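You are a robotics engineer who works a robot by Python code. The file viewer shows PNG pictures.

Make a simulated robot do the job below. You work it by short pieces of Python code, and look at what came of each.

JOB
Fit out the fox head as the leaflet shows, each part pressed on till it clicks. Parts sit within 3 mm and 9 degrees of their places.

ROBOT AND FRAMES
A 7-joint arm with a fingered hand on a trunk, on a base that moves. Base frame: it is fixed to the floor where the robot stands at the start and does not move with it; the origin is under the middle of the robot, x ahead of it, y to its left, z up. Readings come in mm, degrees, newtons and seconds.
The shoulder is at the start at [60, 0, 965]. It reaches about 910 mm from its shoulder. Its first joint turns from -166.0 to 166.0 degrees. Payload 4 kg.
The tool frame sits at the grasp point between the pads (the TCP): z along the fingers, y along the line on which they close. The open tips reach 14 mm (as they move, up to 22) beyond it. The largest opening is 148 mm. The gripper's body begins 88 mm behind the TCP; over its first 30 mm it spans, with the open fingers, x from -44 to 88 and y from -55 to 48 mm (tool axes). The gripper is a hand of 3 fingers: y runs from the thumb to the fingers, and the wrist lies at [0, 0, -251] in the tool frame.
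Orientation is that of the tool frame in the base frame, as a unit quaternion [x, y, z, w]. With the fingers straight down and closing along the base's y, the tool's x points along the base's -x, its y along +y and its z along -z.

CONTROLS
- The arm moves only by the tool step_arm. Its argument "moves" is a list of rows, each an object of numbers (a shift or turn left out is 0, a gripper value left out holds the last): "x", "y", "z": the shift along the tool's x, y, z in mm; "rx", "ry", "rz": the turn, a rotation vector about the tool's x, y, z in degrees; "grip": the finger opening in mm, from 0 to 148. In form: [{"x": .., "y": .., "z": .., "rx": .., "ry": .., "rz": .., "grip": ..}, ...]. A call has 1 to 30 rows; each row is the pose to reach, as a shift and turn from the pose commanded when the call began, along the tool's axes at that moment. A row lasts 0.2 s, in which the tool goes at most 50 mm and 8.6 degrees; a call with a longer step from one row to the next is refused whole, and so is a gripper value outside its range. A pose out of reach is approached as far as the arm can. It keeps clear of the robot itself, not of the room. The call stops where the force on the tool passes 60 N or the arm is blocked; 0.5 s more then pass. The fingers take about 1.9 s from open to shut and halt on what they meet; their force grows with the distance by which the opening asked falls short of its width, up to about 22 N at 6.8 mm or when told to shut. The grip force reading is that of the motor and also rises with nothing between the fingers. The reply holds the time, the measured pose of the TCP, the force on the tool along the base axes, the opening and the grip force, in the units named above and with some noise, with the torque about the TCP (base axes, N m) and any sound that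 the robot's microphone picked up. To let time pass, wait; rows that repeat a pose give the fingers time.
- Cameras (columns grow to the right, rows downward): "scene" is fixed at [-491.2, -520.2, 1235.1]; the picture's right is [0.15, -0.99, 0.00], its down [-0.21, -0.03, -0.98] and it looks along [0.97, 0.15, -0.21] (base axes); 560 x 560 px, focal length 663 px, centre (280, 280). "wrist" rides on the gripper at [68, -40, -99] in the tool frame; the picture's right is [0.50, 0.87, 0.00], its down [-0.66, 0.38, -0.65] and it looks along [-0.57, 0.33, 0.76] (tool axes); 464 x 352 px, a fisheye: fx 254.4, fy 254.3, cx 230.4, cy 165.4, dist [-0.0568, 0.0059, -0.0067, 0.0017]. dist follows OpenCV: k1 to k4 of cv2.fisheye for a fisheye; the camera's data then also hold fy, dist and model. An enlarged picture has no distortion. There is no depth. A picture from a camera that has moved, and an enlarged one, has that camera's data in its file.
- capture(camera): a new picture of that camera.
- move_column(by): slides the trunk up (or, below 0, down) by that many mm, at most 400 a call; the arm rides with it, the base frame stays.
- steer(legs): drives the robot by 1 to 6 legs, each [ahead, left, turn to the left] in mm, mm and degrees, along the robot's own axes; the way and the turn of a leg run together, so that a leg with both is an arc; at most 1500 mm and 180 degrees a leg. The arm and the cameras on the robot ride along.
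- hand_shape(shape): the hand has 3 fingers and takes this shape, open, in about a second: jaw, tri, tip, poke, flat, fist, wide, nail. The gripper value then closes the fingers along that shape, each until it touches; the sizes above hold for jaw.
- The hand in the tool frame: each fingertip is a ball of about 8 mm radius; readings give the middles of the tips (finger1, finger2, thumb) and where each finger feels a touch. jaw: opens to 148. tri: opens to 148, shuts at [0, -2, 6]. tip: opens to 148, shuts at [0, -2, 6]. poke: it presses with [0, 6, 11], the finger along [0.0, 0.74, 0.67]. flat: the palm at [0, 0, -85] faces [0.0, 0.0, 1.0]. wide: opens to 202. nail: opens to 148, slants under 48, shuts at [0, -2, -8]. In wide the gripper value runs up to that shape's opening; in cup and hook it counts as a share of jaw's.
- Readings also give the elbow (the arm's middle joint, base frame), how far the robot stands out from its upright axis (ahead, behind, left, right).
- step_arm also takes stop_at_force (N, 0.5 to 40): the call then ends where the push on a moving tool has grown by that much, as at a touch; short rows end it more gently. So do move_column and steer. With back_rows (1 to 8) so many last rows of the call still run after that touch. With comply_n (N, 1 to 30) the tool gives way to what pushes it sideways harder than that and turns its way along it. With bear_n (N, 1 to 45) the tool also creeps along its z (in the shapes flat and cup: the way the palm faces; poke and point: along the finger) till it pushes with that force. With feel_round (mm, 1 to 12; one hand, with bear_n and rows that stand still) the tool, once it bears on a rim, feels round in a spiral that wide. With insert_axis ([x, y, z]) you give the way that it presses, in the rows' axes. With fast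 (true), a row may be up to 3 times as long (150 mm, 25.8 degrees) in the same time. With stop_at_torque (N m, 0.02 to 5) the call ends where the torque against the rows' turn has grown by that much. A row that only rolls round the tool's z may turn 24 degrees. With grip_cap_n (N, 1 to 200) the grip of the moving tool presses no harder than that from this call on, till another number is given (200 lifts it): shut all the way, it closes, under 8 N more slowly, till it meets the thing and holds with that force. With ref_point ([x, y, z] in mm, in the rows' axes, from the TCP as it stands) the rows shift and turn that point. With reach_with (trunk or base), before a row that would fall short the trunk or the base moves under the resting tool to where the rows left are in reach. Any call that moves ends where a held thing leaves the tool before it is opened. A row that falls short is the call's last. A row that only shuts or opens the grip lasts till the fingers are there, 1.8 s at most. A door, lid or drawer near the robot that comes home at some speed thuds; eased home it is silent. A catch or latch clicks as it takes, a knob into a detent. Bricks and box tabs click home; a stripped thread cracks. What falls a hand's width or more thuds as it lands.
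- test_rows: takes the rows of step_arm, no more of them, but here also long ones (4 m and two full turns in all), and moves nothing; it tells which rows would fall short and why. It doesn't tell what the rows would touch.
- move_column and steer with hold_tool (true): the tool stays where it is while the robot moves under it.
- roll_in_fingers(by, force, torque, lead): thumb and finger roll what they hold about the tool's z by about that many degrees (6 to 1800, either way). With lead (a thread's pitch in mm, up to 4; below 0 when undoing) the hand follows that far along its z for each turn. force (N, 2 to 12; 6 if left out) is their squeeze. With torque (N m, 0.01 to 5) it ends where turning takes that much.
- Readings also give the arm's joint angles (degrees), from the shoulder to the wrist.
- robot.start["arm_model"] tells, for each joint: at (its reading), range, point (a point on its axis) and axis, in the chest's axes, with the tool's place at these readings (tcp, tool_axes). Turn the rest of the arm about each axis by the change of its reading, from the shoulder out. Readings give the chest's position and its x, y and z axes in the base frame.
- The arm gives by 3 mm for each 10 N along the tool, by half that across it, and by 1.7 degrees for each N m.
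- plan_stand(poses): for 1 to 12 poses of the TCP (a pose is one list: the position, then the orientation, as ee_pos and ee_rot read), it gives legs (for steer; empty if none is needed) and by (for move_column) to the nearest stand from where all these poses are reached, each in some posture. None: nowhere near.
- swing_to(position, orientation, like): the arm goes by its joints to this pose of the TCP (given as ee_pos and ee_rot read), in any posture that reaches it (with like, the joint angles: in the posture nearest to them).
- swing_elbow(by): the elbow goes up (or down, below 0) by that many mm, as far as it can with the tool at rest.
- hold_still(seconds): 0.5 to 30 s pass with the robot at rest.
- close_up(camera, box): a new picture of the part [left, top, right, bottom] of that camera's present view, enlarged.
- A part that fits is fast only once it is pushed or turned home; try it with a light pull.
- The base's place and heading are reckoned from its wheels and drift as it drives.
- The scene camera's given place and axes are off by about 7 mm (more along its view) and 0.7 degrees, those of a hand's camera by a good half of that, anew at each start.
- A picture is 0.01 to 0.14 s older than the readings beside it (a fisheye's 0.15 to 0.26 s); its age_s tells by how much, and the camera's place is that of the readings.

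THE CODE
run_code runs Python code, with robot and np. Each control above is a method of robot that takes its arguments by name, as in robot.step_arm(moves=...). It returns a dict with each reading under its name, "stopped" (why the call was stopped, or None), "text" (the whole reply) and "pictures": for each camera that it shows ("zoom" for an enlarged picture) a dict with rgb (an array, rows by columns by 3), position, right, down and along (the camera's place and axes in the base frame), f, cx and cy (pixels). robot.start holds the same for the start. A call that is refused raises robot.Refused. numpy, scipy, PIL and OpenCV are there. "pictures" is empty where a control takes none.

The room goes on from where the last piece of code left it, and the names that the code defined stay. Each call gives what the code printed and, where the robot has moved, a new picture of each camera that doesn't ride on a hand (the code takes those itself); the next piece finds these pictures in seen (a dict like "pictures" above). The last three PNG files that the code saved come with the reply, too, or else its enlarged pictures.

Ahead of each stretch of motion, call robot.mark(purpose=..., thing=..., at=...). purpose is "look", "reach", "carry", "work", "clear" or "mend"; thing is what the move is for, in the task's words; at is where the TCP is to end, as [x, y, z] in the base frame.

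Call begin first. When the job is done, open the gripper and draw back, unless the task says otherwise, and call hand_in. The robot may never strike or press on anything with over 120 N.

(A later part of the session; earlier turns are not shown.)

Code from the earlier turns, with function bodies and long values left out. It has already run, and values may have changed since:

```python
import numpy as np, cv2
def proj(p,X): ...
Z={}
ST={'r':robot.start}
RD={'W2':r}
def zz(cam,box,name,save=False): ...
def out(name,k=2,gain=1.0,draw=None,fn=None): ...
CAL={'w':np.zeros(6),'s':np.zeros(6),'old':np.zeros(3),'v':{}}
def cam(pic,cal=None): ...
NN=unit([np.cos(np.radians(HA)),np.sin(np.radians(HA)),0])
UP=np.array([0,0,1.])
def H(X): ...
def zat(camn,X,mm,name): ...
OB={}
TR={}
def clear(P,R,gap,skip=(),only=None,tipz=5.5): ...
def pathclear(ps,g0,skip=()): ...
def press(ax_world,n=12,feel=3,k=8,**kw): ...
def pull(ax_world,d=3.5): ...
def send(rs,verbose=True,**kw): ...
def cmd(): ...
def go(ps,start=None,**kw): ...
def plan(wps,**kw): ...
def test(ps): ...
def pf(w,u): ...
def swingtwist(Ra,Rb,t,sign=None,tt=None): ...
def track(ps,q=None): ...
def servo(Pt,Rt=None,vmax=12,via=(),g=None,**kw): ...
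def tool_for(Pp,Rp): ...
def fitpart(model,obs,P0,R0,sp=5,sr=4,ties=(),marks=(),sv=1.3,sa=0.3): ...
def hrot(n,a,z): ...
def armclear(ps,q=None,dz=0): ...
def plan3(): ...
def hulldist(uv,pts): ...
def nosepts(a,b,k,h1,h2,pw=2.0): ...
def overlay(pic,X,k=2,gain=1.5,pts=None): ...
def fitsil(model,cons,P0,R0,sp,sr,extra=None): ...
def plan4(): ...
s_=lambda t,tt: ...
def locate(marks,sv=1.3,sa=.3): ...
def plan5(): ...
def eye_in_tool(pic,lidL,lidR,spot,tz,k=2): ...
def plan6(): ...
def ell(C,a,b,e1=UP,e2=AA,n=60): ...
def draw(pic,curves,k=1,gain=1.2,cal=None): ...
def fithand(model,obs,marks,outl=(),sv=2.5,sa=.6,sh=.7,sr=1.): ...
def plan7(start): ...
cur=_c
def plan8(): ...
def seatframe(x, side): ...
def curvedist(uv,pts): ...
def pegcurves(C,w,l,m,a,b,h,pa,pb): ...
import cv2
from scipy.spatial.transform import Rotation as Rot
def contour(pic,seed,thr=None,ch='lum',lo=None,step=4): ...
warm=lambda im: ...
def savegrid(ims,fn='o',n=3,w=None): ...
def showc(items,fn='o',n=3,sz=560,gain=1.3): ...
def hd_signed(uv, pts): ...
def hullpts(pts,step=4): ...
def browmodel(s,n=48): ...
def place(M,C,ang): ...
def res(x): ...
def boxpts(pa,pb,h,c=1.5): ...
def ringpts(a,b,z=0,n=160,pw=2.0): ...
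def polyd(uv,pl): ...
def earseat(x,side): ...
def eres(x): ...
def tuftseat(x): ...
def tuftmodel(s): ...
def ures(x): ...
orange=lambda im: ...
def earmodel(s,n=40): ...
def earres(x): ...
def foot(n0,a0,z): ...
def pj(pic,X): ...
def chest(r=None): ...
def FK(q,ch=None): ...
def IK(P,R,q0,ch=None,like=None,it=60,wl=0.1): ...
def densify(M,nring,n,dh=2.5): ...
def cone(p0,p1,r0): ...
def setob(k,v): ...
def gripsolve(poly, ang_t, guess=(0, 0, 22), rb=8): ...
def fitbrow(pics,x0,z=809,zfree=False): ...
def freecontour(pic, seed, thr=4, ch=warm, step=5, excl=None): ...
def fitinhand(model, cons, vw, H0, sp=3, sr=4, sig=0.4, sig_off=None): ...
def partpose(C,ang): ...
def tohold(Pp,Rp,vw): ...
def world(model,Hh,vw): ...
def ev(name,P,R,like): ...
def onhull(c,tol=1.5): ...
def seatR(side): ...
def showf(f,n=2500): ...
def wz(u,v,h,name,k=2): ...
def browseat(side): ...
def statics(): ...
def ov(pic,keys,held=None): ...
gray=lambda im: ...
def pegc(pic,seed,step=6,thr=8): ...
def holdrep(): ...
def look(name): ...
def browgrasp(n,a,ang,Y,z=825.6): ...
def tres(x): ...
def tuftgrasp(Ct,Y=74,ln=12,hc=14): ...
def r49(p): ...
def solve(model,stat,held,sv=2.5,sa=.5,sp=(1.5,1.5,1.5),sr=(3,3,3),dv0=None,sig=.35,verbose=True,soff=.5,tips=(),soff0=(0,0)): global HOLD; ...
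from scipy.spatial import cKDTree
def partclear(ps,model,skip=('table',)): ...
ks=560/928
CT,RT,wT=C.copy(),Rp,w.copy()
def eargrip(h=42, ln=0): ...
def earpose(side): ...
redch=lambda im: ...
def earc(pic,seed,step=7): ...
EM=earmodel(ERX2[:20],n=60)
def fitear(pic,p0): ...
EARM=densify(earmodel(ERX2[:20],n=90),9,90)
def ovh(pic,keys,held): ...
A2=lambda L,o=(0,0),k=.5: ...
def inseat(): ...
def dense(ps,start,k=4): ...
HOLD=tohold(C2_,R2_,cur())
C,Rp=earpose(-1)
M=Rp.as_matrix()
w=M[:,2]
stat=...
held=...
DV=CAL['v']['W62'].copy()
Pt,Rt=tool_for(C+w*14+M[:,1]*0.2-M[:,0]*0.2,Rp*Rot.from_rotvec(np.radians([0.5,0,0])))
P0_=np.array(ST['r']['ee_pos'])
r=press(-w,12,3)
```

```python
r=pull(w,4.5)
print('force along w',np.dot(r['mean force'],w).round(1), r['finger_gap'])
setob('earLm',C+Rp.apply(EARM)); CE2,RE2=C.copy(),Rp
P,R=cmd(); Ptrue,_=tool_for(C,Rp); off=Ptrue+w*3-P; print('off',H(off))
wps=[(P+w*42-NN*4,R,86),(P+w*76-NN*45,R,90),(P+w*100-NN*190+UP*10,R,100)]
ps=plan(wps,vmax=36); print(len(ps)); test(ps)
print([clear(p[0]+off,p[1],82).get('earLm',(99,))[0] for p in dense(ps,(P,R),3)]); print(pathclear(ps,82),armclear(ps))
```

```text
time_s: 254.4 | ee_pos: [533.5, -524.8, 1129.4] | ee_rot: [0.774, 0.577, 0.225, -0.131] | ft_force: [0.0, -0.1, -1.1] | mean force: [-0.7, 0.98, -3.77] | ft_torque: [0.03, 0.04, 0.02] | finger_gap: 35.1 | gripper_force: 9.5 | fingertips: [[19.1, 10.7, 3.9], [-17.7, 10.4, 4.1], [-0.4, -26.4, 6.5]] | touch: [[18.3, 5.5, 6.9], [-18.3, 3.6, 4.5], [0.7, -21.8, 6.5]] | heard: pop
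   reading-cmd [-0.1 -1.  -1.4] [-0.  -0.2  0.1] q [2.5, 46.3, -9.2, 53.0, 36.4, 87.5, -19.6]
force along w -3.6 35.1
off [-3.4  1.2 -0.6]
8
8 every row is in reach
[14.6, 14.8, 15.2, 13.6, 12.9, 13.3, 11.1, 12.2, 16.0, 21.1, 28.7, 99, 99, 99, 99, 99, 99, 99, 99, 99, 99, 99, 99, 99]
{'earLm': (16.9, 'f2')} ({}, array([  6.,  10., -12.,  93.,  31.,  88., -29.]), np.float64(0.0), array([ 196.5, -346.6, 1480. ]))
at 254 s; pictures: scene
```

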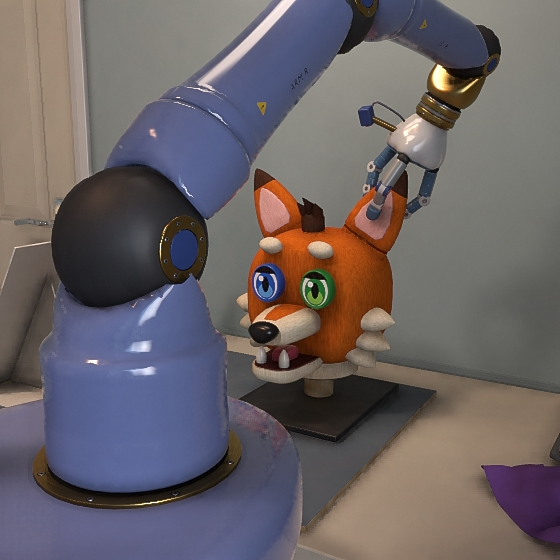

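```python
OB.pop('earLm'); TR.pop('earLm',None)
print(r['text'])
look('W65')
ce=world(np.array([[0,0,52.]]),HOLD,cur())[0]
zat('wrist',ce,140,'w65h'); zat('scene',C+w*15,110,'s65b')
showc([ovh('w65h',['esL'],EM),ovh('s65b',['esL'],EM)],sz=928,n=2,gain=1.3); inseat()
print({k:(RD[k].get('mean force'),RD[k]['time_s']) for k in RD if RD[k].get('mean force') is not None})
```

```text
time_s: 254.4
ee_pos: [533.5, -524.8, 1129.4]
ee_rot: [0.774, 0.577, 0.225, -0.131]
ft_force: [0.0, -0.1, -1.1]
mean force: [-0.7, 0.98, -3.77]
ft_torque: [0.03, 0.04, 0.02]
finger_gap: 35.1
gripper_force: 9.5
shape: jaw
fingertips: [[19.1, 10.7, 3.9], [-17.7, 10.4, 4.1], [-0.4, -26.4, 6.5]]
touch: [[18.3, 5.5, 6.9], [-18.3, 3.6, 4.5], [0.7, -21.8, 6.5]]
joint angles: [2.5, 46.3, -9.2, 53.0, 36.4, 87.5, -19.6]
elbow: [211.2, -460.8, 1362.9]
joints allow a turn about the tool's z of: [200.0, -160.0]
trunk travel left (down, up): [-590.0, 0.0]
robot x, y, heading: [-83.0, -317.3, -23.3]
stands out: [698.0, 327.0, 320.0, 306.0]
chest position: [-83.3, -319.2, 1155.2]
chest axes: [[0.918, -0.3967, -0.0002], [0.3967, 0.918, -0.0001], [0.0003, 0.0, 1.0]]
heard: pop
part in seat frame [ 0.6 -0.7  4.5] [ 0.9 -0.4 -0.3]
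{'W10': ([0.17, 0.23, 4.62], 28.2), 'W12': ([0.12, 0.15, 0.66], 37.4), 'W14': ([-0.19, -0.22, 5.05], 49.8), 'W16': ([0.07, 0.02, 0.28], 57.6), 'W18': ([-1.28, -0.25, 4.8], 63.8), 'W20': ([-0.29, -0.18, 0.27], 70.8), 'W22': ([-3.26, 2.02, -0.03], 82.1), 'W24': ([-0.13, 0.04, 0.25], 93.9), 'W26': ([-4.07, 1.08, 0.09], 105.9), 'W31': ([-4.33, 0.8, 0.11], 123.7), 'W34': ([0.18, 0.09, 0.31], 136.9), 'W36': ([-3.69, 1.62, -1.61], 148.0), 'W40': ([-0.05, -0.19, 0.47], 159.3), 'W45': ([-0.05, 0.08, 0.01], 178.5), 'W50': ([0.12, -0.17, 0.1], 201.2), 'W54': ([-0.24, 0.06, 0.01], 219.1), 'W55': ([-0.43, -0.64, 0.68], 220.1), 'W60': ([-0.04, -0.07, -0.11], 240.3), 'W65': ([-0.7, 0.98, -3.77], 254.4)}
at 254 s; pictures: o.png
```

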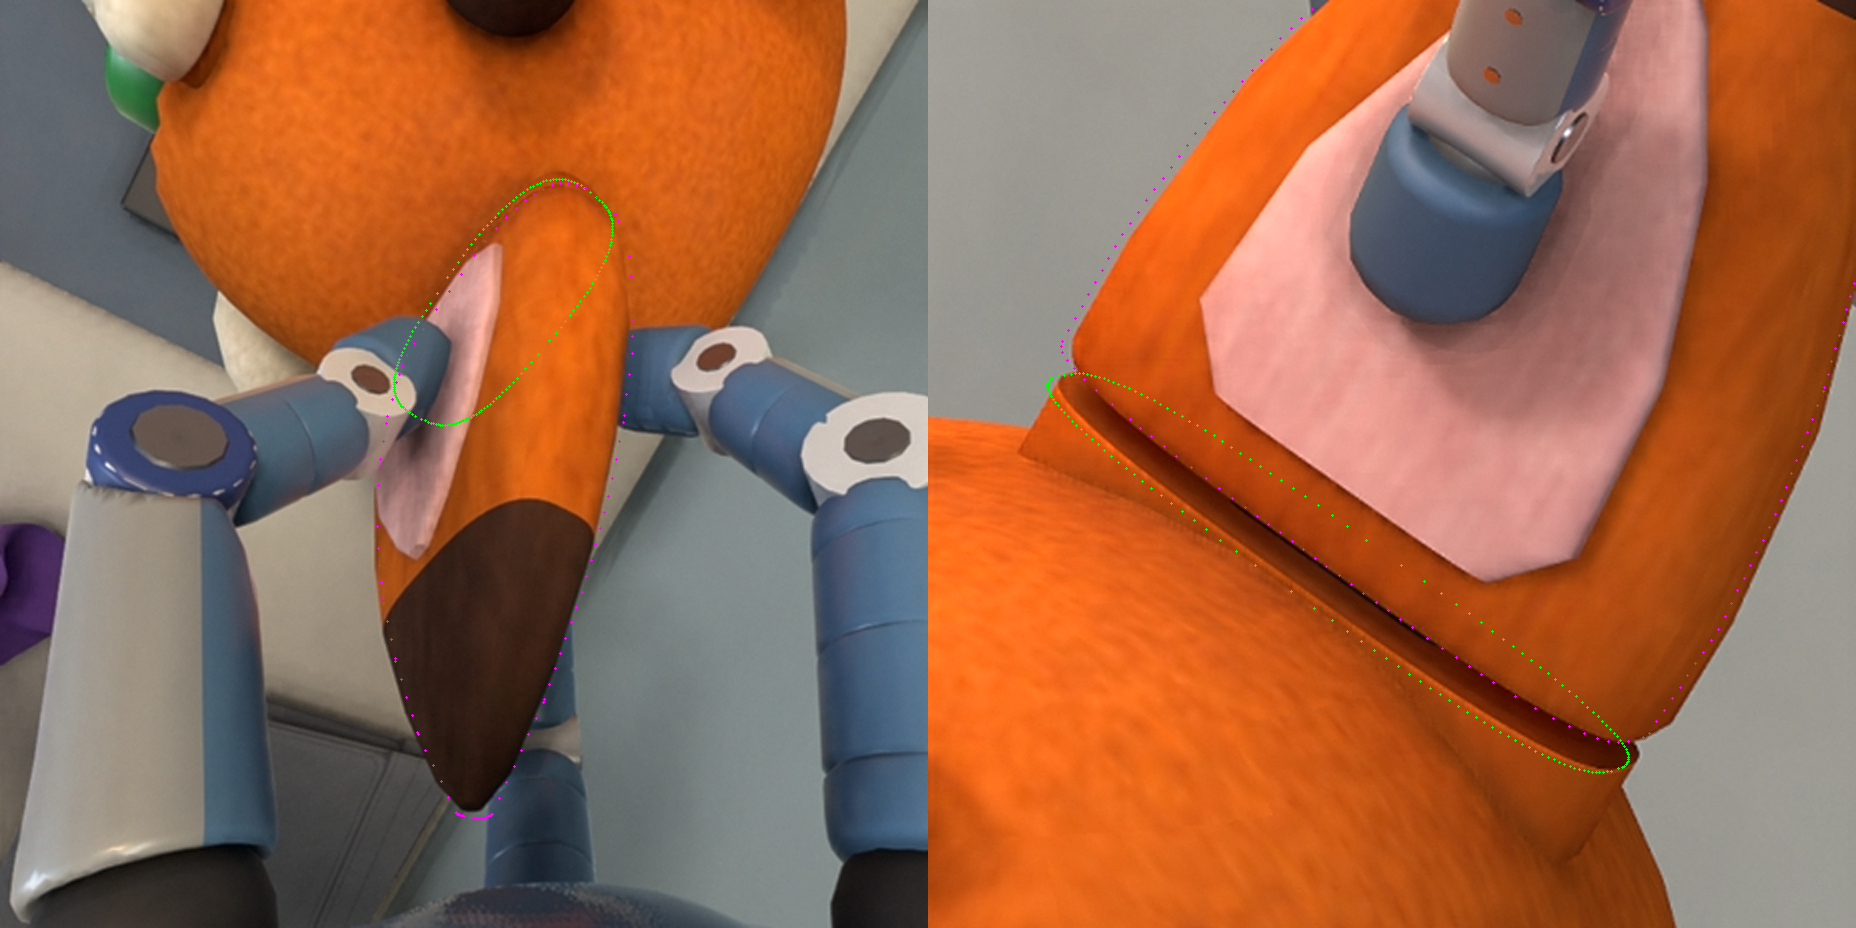

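```python
robot.mark(purpose='mend',thing='second ear',at=list(map(float,tool_for(C,Rp)[0])))
P,R=cmd()
go(plan([(P+w*12,R,0)],vmax=6),stop_at_force=6)
zat('scene',C+w*15,110,'s66a')
go(plan([(P+w*2,R,0)],vmax=5),stop_at_force=4)
P0_=np.array(ST['r']['ee_pos'])
r=press(-w,15,3)
print('moved',(M.T@(np.array(r['ee_pos'])-P0_)).round(1))
zat('scene',C+w*15,110,'s66b')
showc([('s66a',[]),('s66b',[hullpts(proj(cam('s66b'),C+Rp.apply(EM)).T,8)])],sz=700,n=2)
```

```text
time_s: 255.5 | ee_pos: [533.0, -528.3, 1139.4] | ee_rot: [0.775, 0.576, 0.226, -0.131] | ft_force: [-0.1, -0.6, -0.4] | ft_torque: [-0.04, 0.04, -0.02] | finger_gap: 35.9 | gripper_force: 10.0 | fingertips: [[19.0, 12.2, 5.3], [-19.0, 10.1, 4.0], [0.3, -25.9, 5.7]] | touch: [[17.8, 5.6, 5.9], [-18.2, 5.4, 5.3], [-0.2, -21.2, 6.0]]
   reading-cmd [ 1.5  1.1 -1.8] [ 0.  -0.2 -0.1] q [3.1, 46.3, -9.1, 51.2, 36.3, 89.1, -19.1]
time_s: 256.7 | ee_pos: [533.6, -523.4, 1130.8] | ee_rot: [0.775, 0.576, 0.225, -0.132] | ft_force: [0.1, 0.8, -0.9] | ft_torque: [0.0, -0.05, 0.0] | finger_gap: 35.9 | gripper_force: 10.1 | fingertips: [[19.0, 12.2, 5.3], [-19.0, 10.1, 4.0], [0.3, -25.9, 5.7]] | touch: [[18.1, 6.1, 5.7], [-18.1, 5.1, 5.1], [0.0, -21.1, 5.7]]
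   reading-cmd [ 0.3  1.3 -1.7] [ 0.1 -0.1 -0. ] q [2.7, 46.2, -9.0, 53.1, 36.2, 87.5, -19.6]
time_s: 258.8 | ee_pos: [535.0, -521.1, 1127.0] | ee_rot: [0.775, 0.574, 0.225, -0.137] | ft_force: [-1.8, -1.6, 2.2] | mean force: [-0.57, -2.95, 6.07] | ft_torque: [-0.03, 0.03, 0.01] | finger_gap: 36.6 | gripper_force: 14.1 | fingertips: [[18.2, 10.6, 4.0], [-18.1, 10.1, 4.4], [0.3, -25.9, 5.7]] | touch: [[17.8, 5.7, 7.6], [-17.7, 4.5, 5.5], [0.4, -22.0, 5.5]] | the tool went since the first touch: [0.6, 0.2, -1.2] | heard: snap | stopped in row 8: it sank and bears again, or is held from two sides; the commanded pose is now the measured one
   reading-cmd [0. 0. 0.] [0. 0. 0.] q [2.6, 46.8, -8.7, 52.8, 36.4, 87.5, -19.1]
moved [ 0.4 -0.5 -4.6]
at 259 s; pictures: scene, o.png
```

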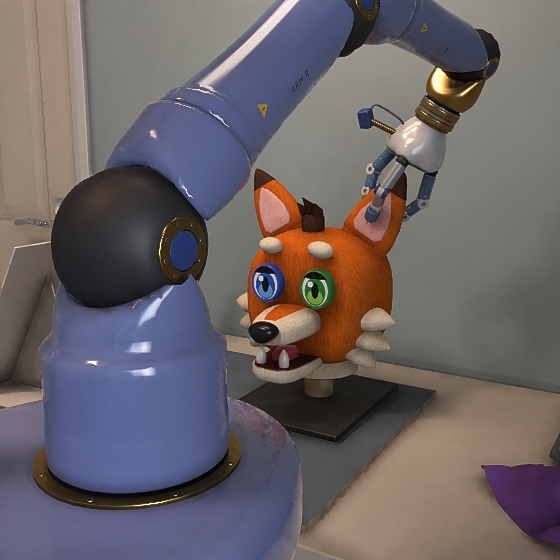

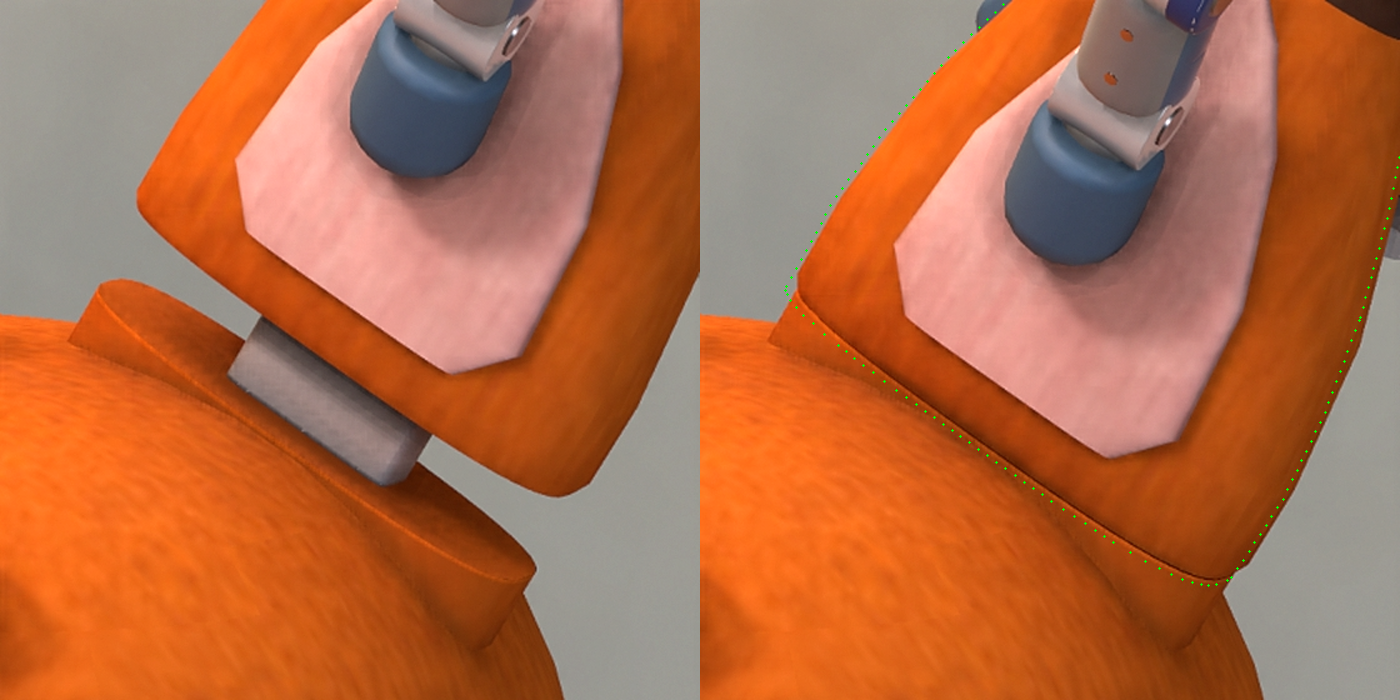

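```python
robot.mark(purpose='work',thing='second ear',at=list(map(float,tool_for(C,Rp)[0])))
r=pull(w,3.4)
print('force along w',np.dot(r['mean force'],w).round(1),np.dot(r['ft_force'],w).round(1), 'pop' in r['text'])
zat('scene',C+w*15,110,'s67')
showc([('s66b',[]),('s67',[])],sz=700,n=2)
```

```text
time_s: 259.7 | ee_pos: [534.8, -521.3, 1126.8] | ee_rot: [0.775, 0.574, 0.225, -0.137] | ft_force: [-1.9, -0.4, -3.9] | mean force: [-1.44, -0.29, -3.41] | ft_torque: [-0.08, -0.02, 0.0] | finger_gap: 36.2 | gripper_force: 14.3 | fingertips: [[18.2, 10.6, 4.0], [-18.1, 10.1, 4.4], [0.7, -26.9, 6.2]] | touch: [[17.6, 6.2, 7.4], [-17.9, 4.0, 6.4], [0.2, -22.1, 6.5]]
   reading-cmd [ 0.4  1.4 -3.1] [0. 0. 0.] q [2.6, 46.7, -8.7, 52.9, 36.3, 87.5, -19.1]
force along w -2.6 -2.9 False
at 260 s; pictures: scene, o.png
```

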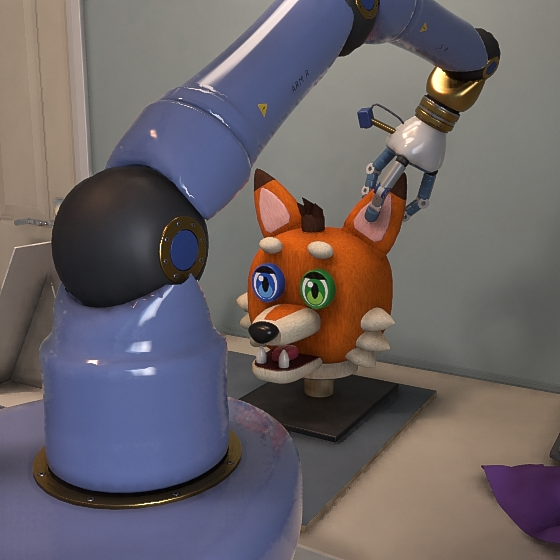

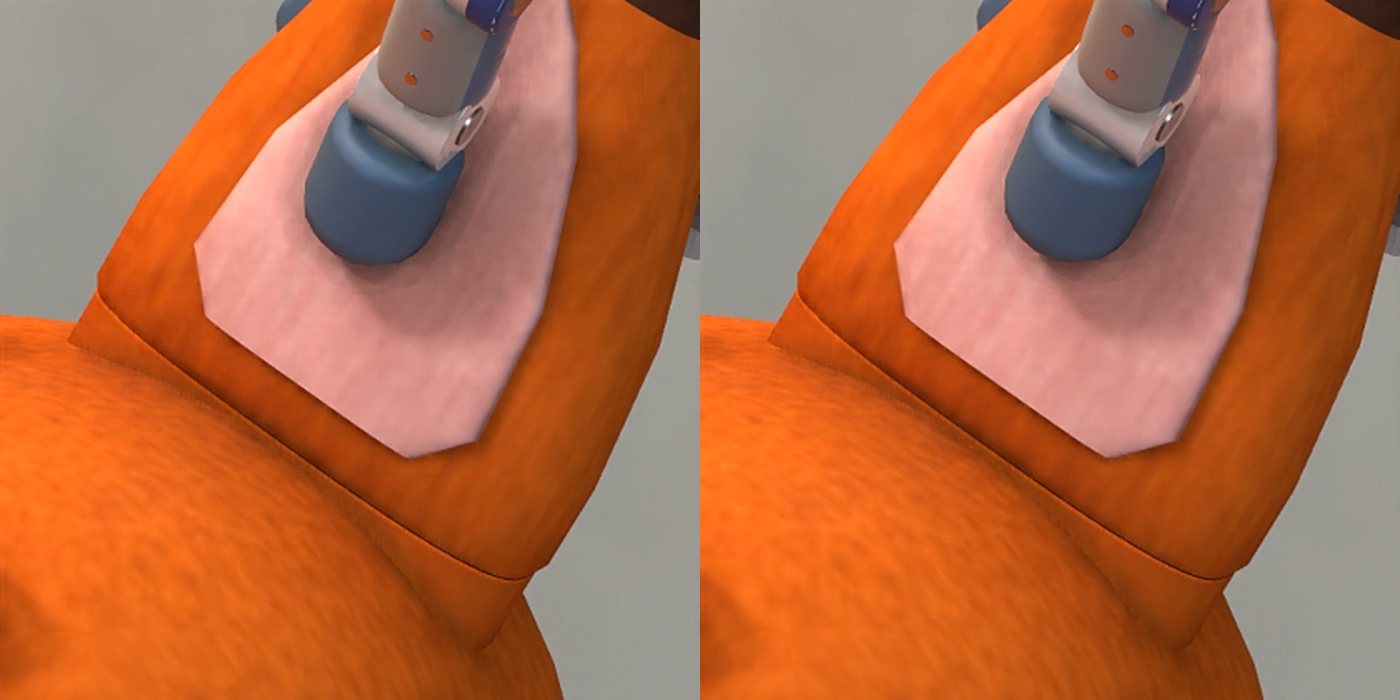

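```python
setob('earLm',C+Rp.apply(EARM))
P,R=cmd(); Ptrue,_=tool_for(C,Rp); off=Ptrue+w*3-P
wps=[(P+w*44-NN*4,R,88),(P+w*78-NN*45,R,92),(P+w*100-NN*190+UP*10,R,100)]
ps=plan(wps,vmax=36)
dm=min(clear(p[0]+off,p[1],84).get('earLm',(99,))[0] for p in dense(ps,(P,R),3)); print(dm)
if dm>9:
    robot.mark(purpose='clear',thing='second ear',at=list(map(float,wps[-1][0])))
    r=send([dict(grip=86)])
    go(ps)
    print('pop' in r['text'],'heard' in ST['r']['text'],ST['r']['stopped'])
    look('W68')
    zz('scene',[215,150,435,370],'sF'); zz('scene',[235,295,345,405],'sF2'); zz('scene',[240,215,350,325],'sF3'); zz('scene',[325,160,425,260],'sF4')
    showc([('sF',[]),('sF2',[]),('sF3',[]),('sF4',[])],sz=840,n=2,gain=1.25)
    out('W68',k=2,gain=1.2)
```

```text
12.6
time_s: 261.3 | ee_pos: [535.2, -521.9, 1128.2] | ee_rot: [0.776, 0.572, 0.227, -0.137] | ft_force: [0.0, 0.7, 0.6] | mean force: [-0.23, -0.19, -1.09] | ft_torque: [-0.02, -0.01, -0.06] | finger_gap: 85.2 | gripper_force: 0.1 | fingertips: [[43.2, 25.6, 6.3], [-44.1, 25.2, 6.5], [0.3, -50.4, 5.7]]
   reading-cmd [ 0.8  0.8 -1.7] [ 0.2 -0.1 -0.3] q [2.7, 46.7, -8.7, 52.7, 36.4, 87.7, -19.0]
time_s: 263.5 | ee_pos: [342.1, -496.9, 1225.1] | ee_rot: [0.776, 0.573, 0.226, -0.137] | ft_force: [-0.5, 1.0, 0.4] | ft_torque: [-0.02, 0.01, 0.02] | finger_gap: 98.2 | gripper_force: 0.0 | fingertips: [[50.1, 29.0, 6.1], [-50.2, 28.7, 6.7], [0.0, -57.6, 7.0]]
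   reading-cmd [ 1.3  0.6 -1.5] [ 0.1 -0.  -0.2] q [7.9, 10.7, -10.6, 92.7, 30.6, 88.4, -28.8]
False False None
at 263 s; pictures: scene, o.png, W68.png
```

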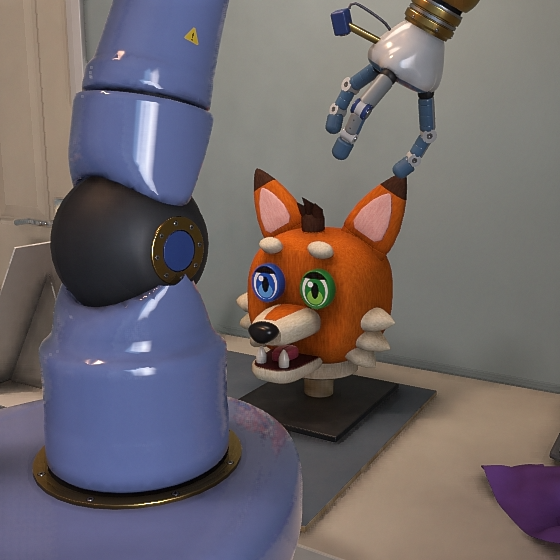

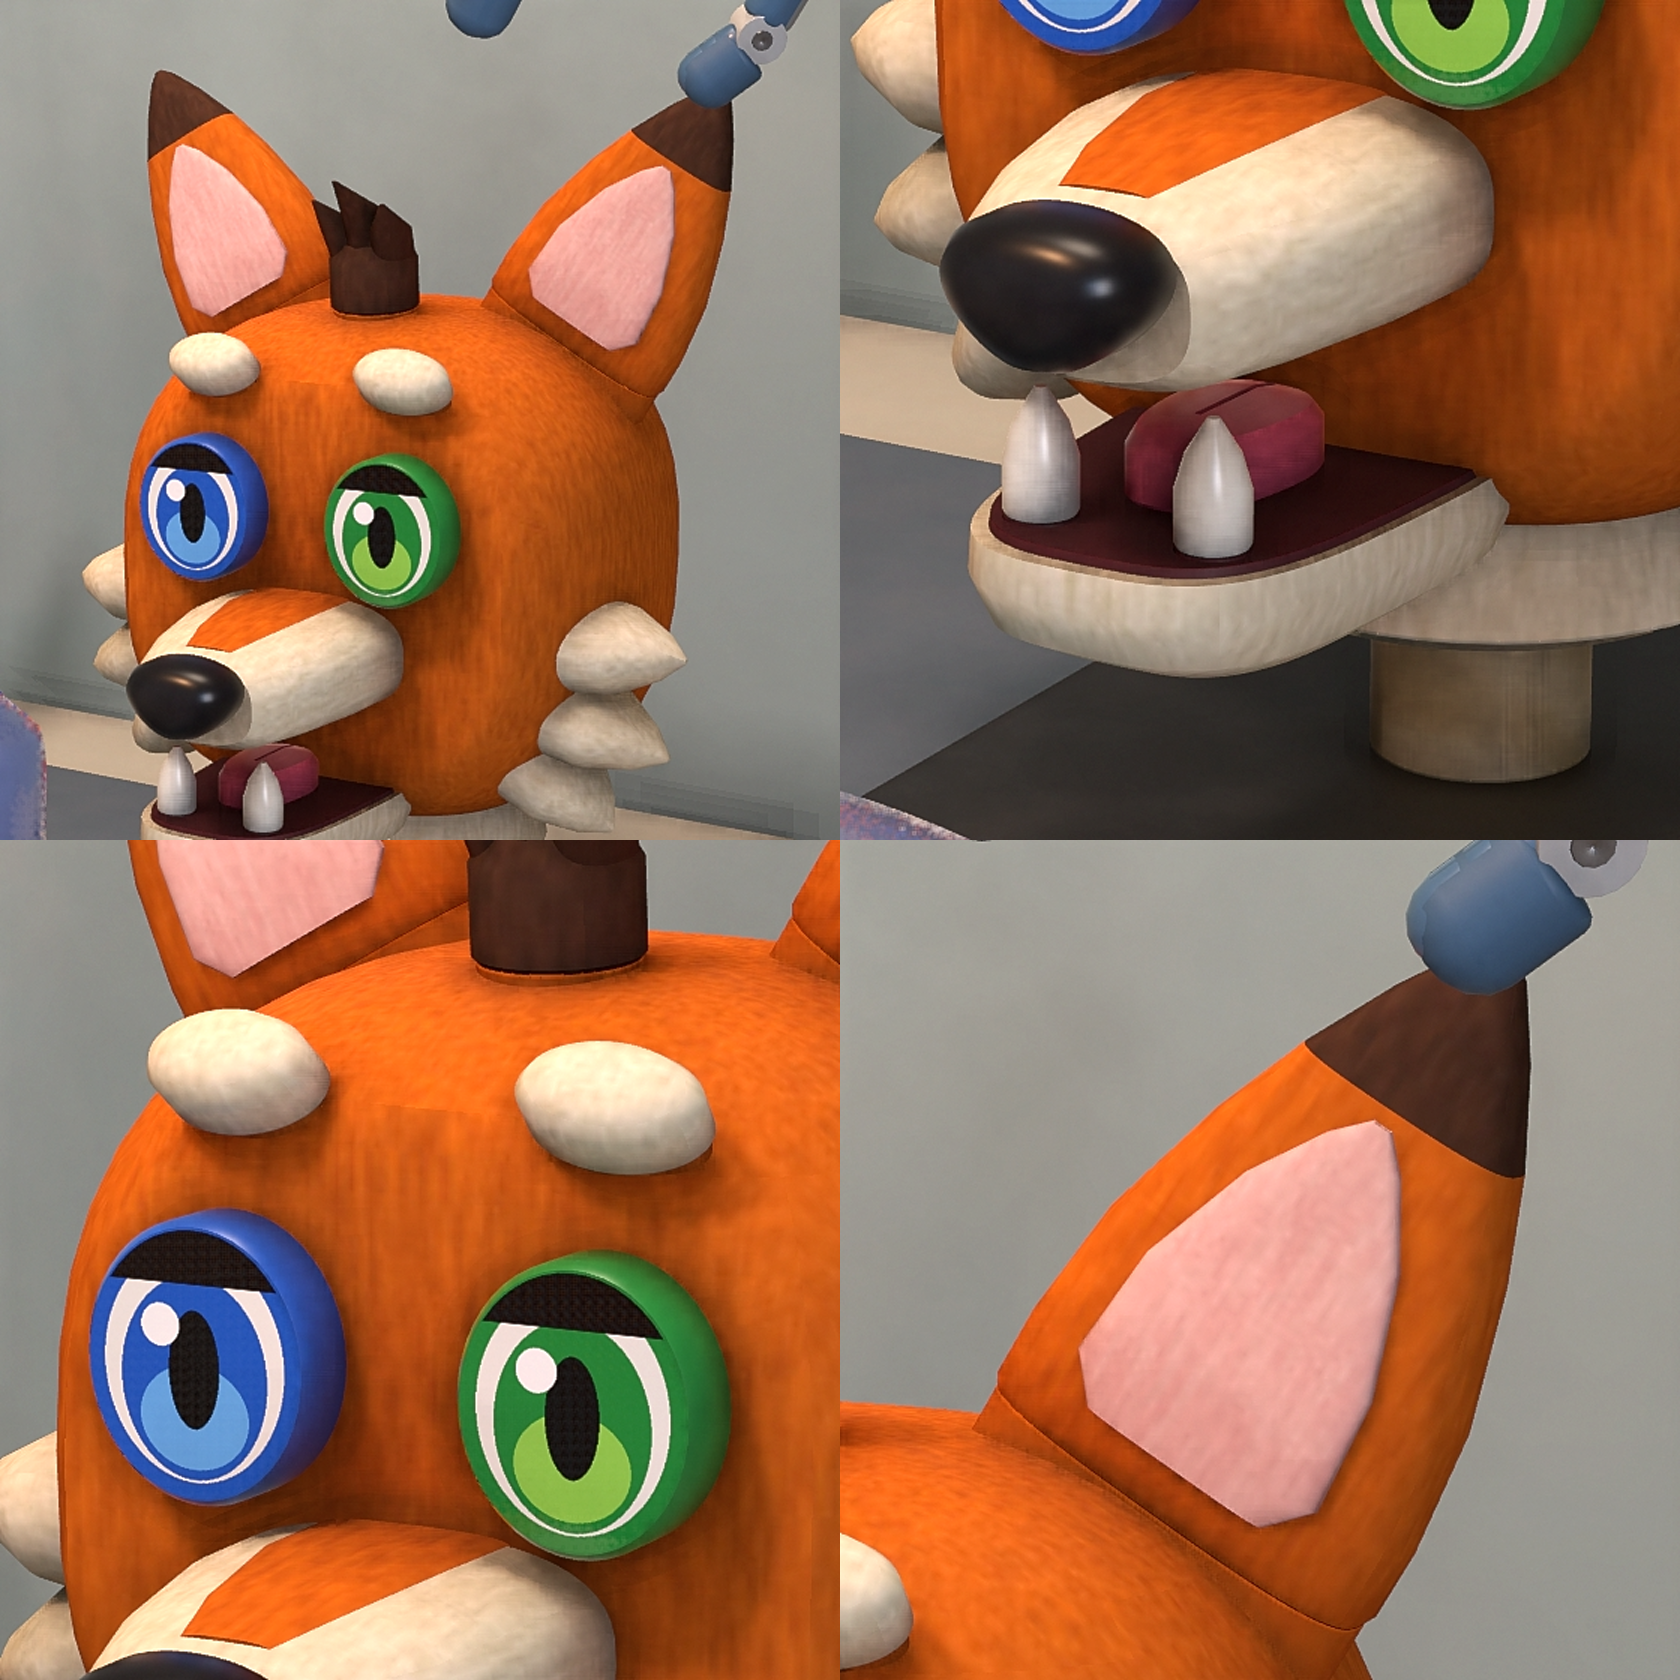

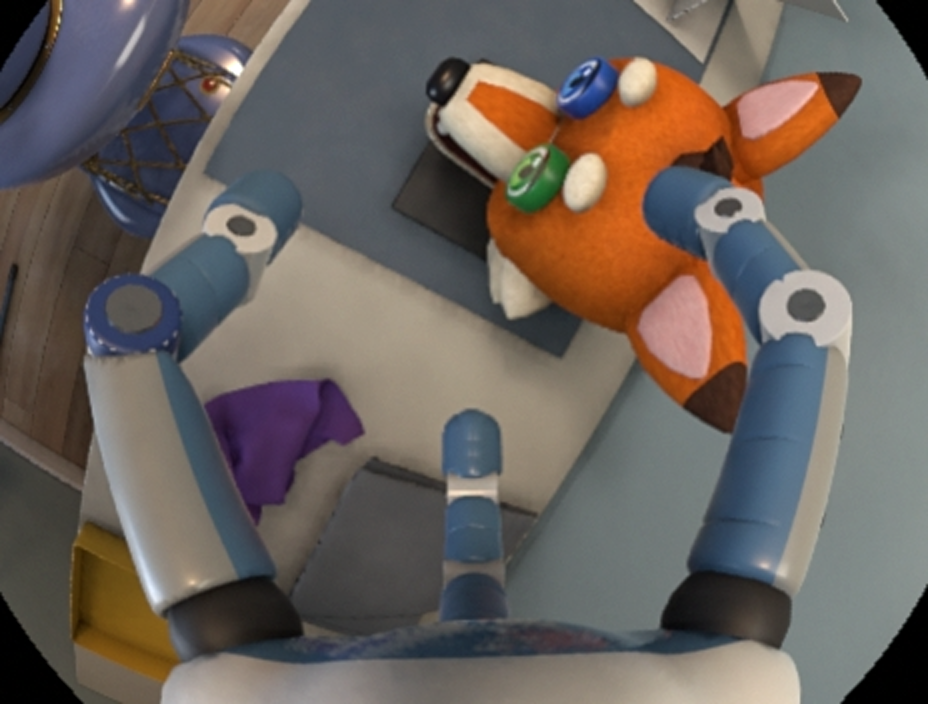

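```python
Pc,Rc=cur(); tips=Pc+Rc.apply(np.array(ST['r']['fingertips']))
allp_=np.concatenate([OB[k] for k in ('head','earLm','earRm','tuftm','browLm','browRm','snoutm')])
print('tip distance to the fox',cKDTree(allp_).query(tips)[0].round(),'gap',ST['r']['finger_gap'])
p=robot.capture(camera='scene'); a=p['pictures']['scene']['rgb']; b=Z['S']['rgb']
savegrid([cv2.resize(x[200:500,290:560],None,fx=3,fy=3,interpolation=cv2.INTER_CUBIC) for x in (b,a)],'o',2)
```

```text
tip distance to the fox [155. 155. 211.] gap 98.2
at 263 s; pictures: o.png
```

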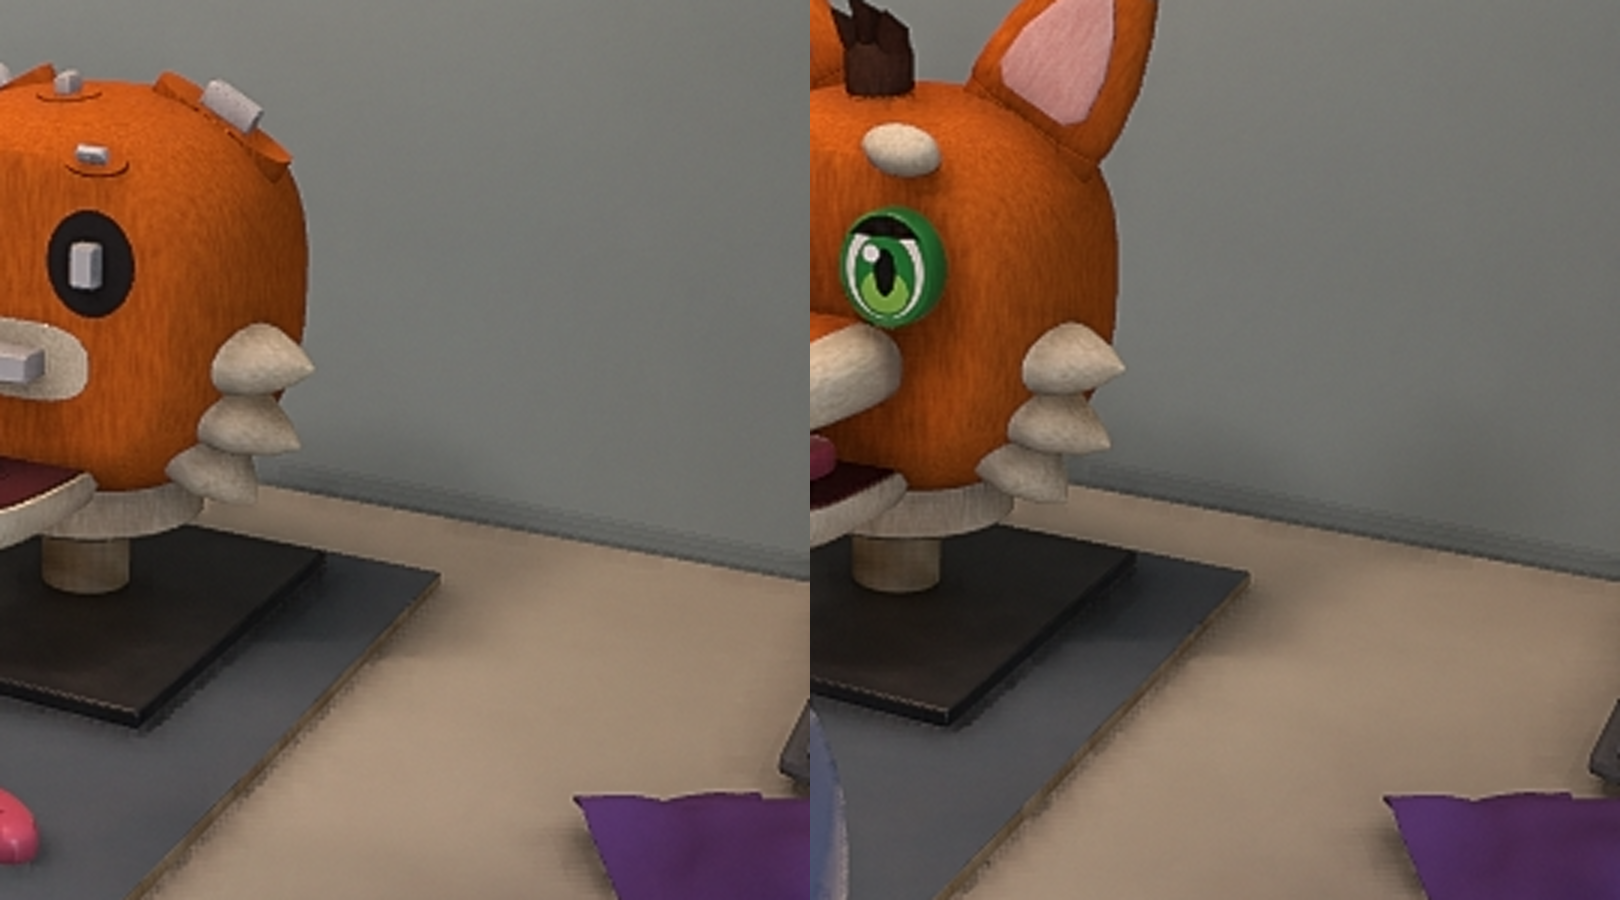

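Request:
hand_in()

```text
Handed in.
```

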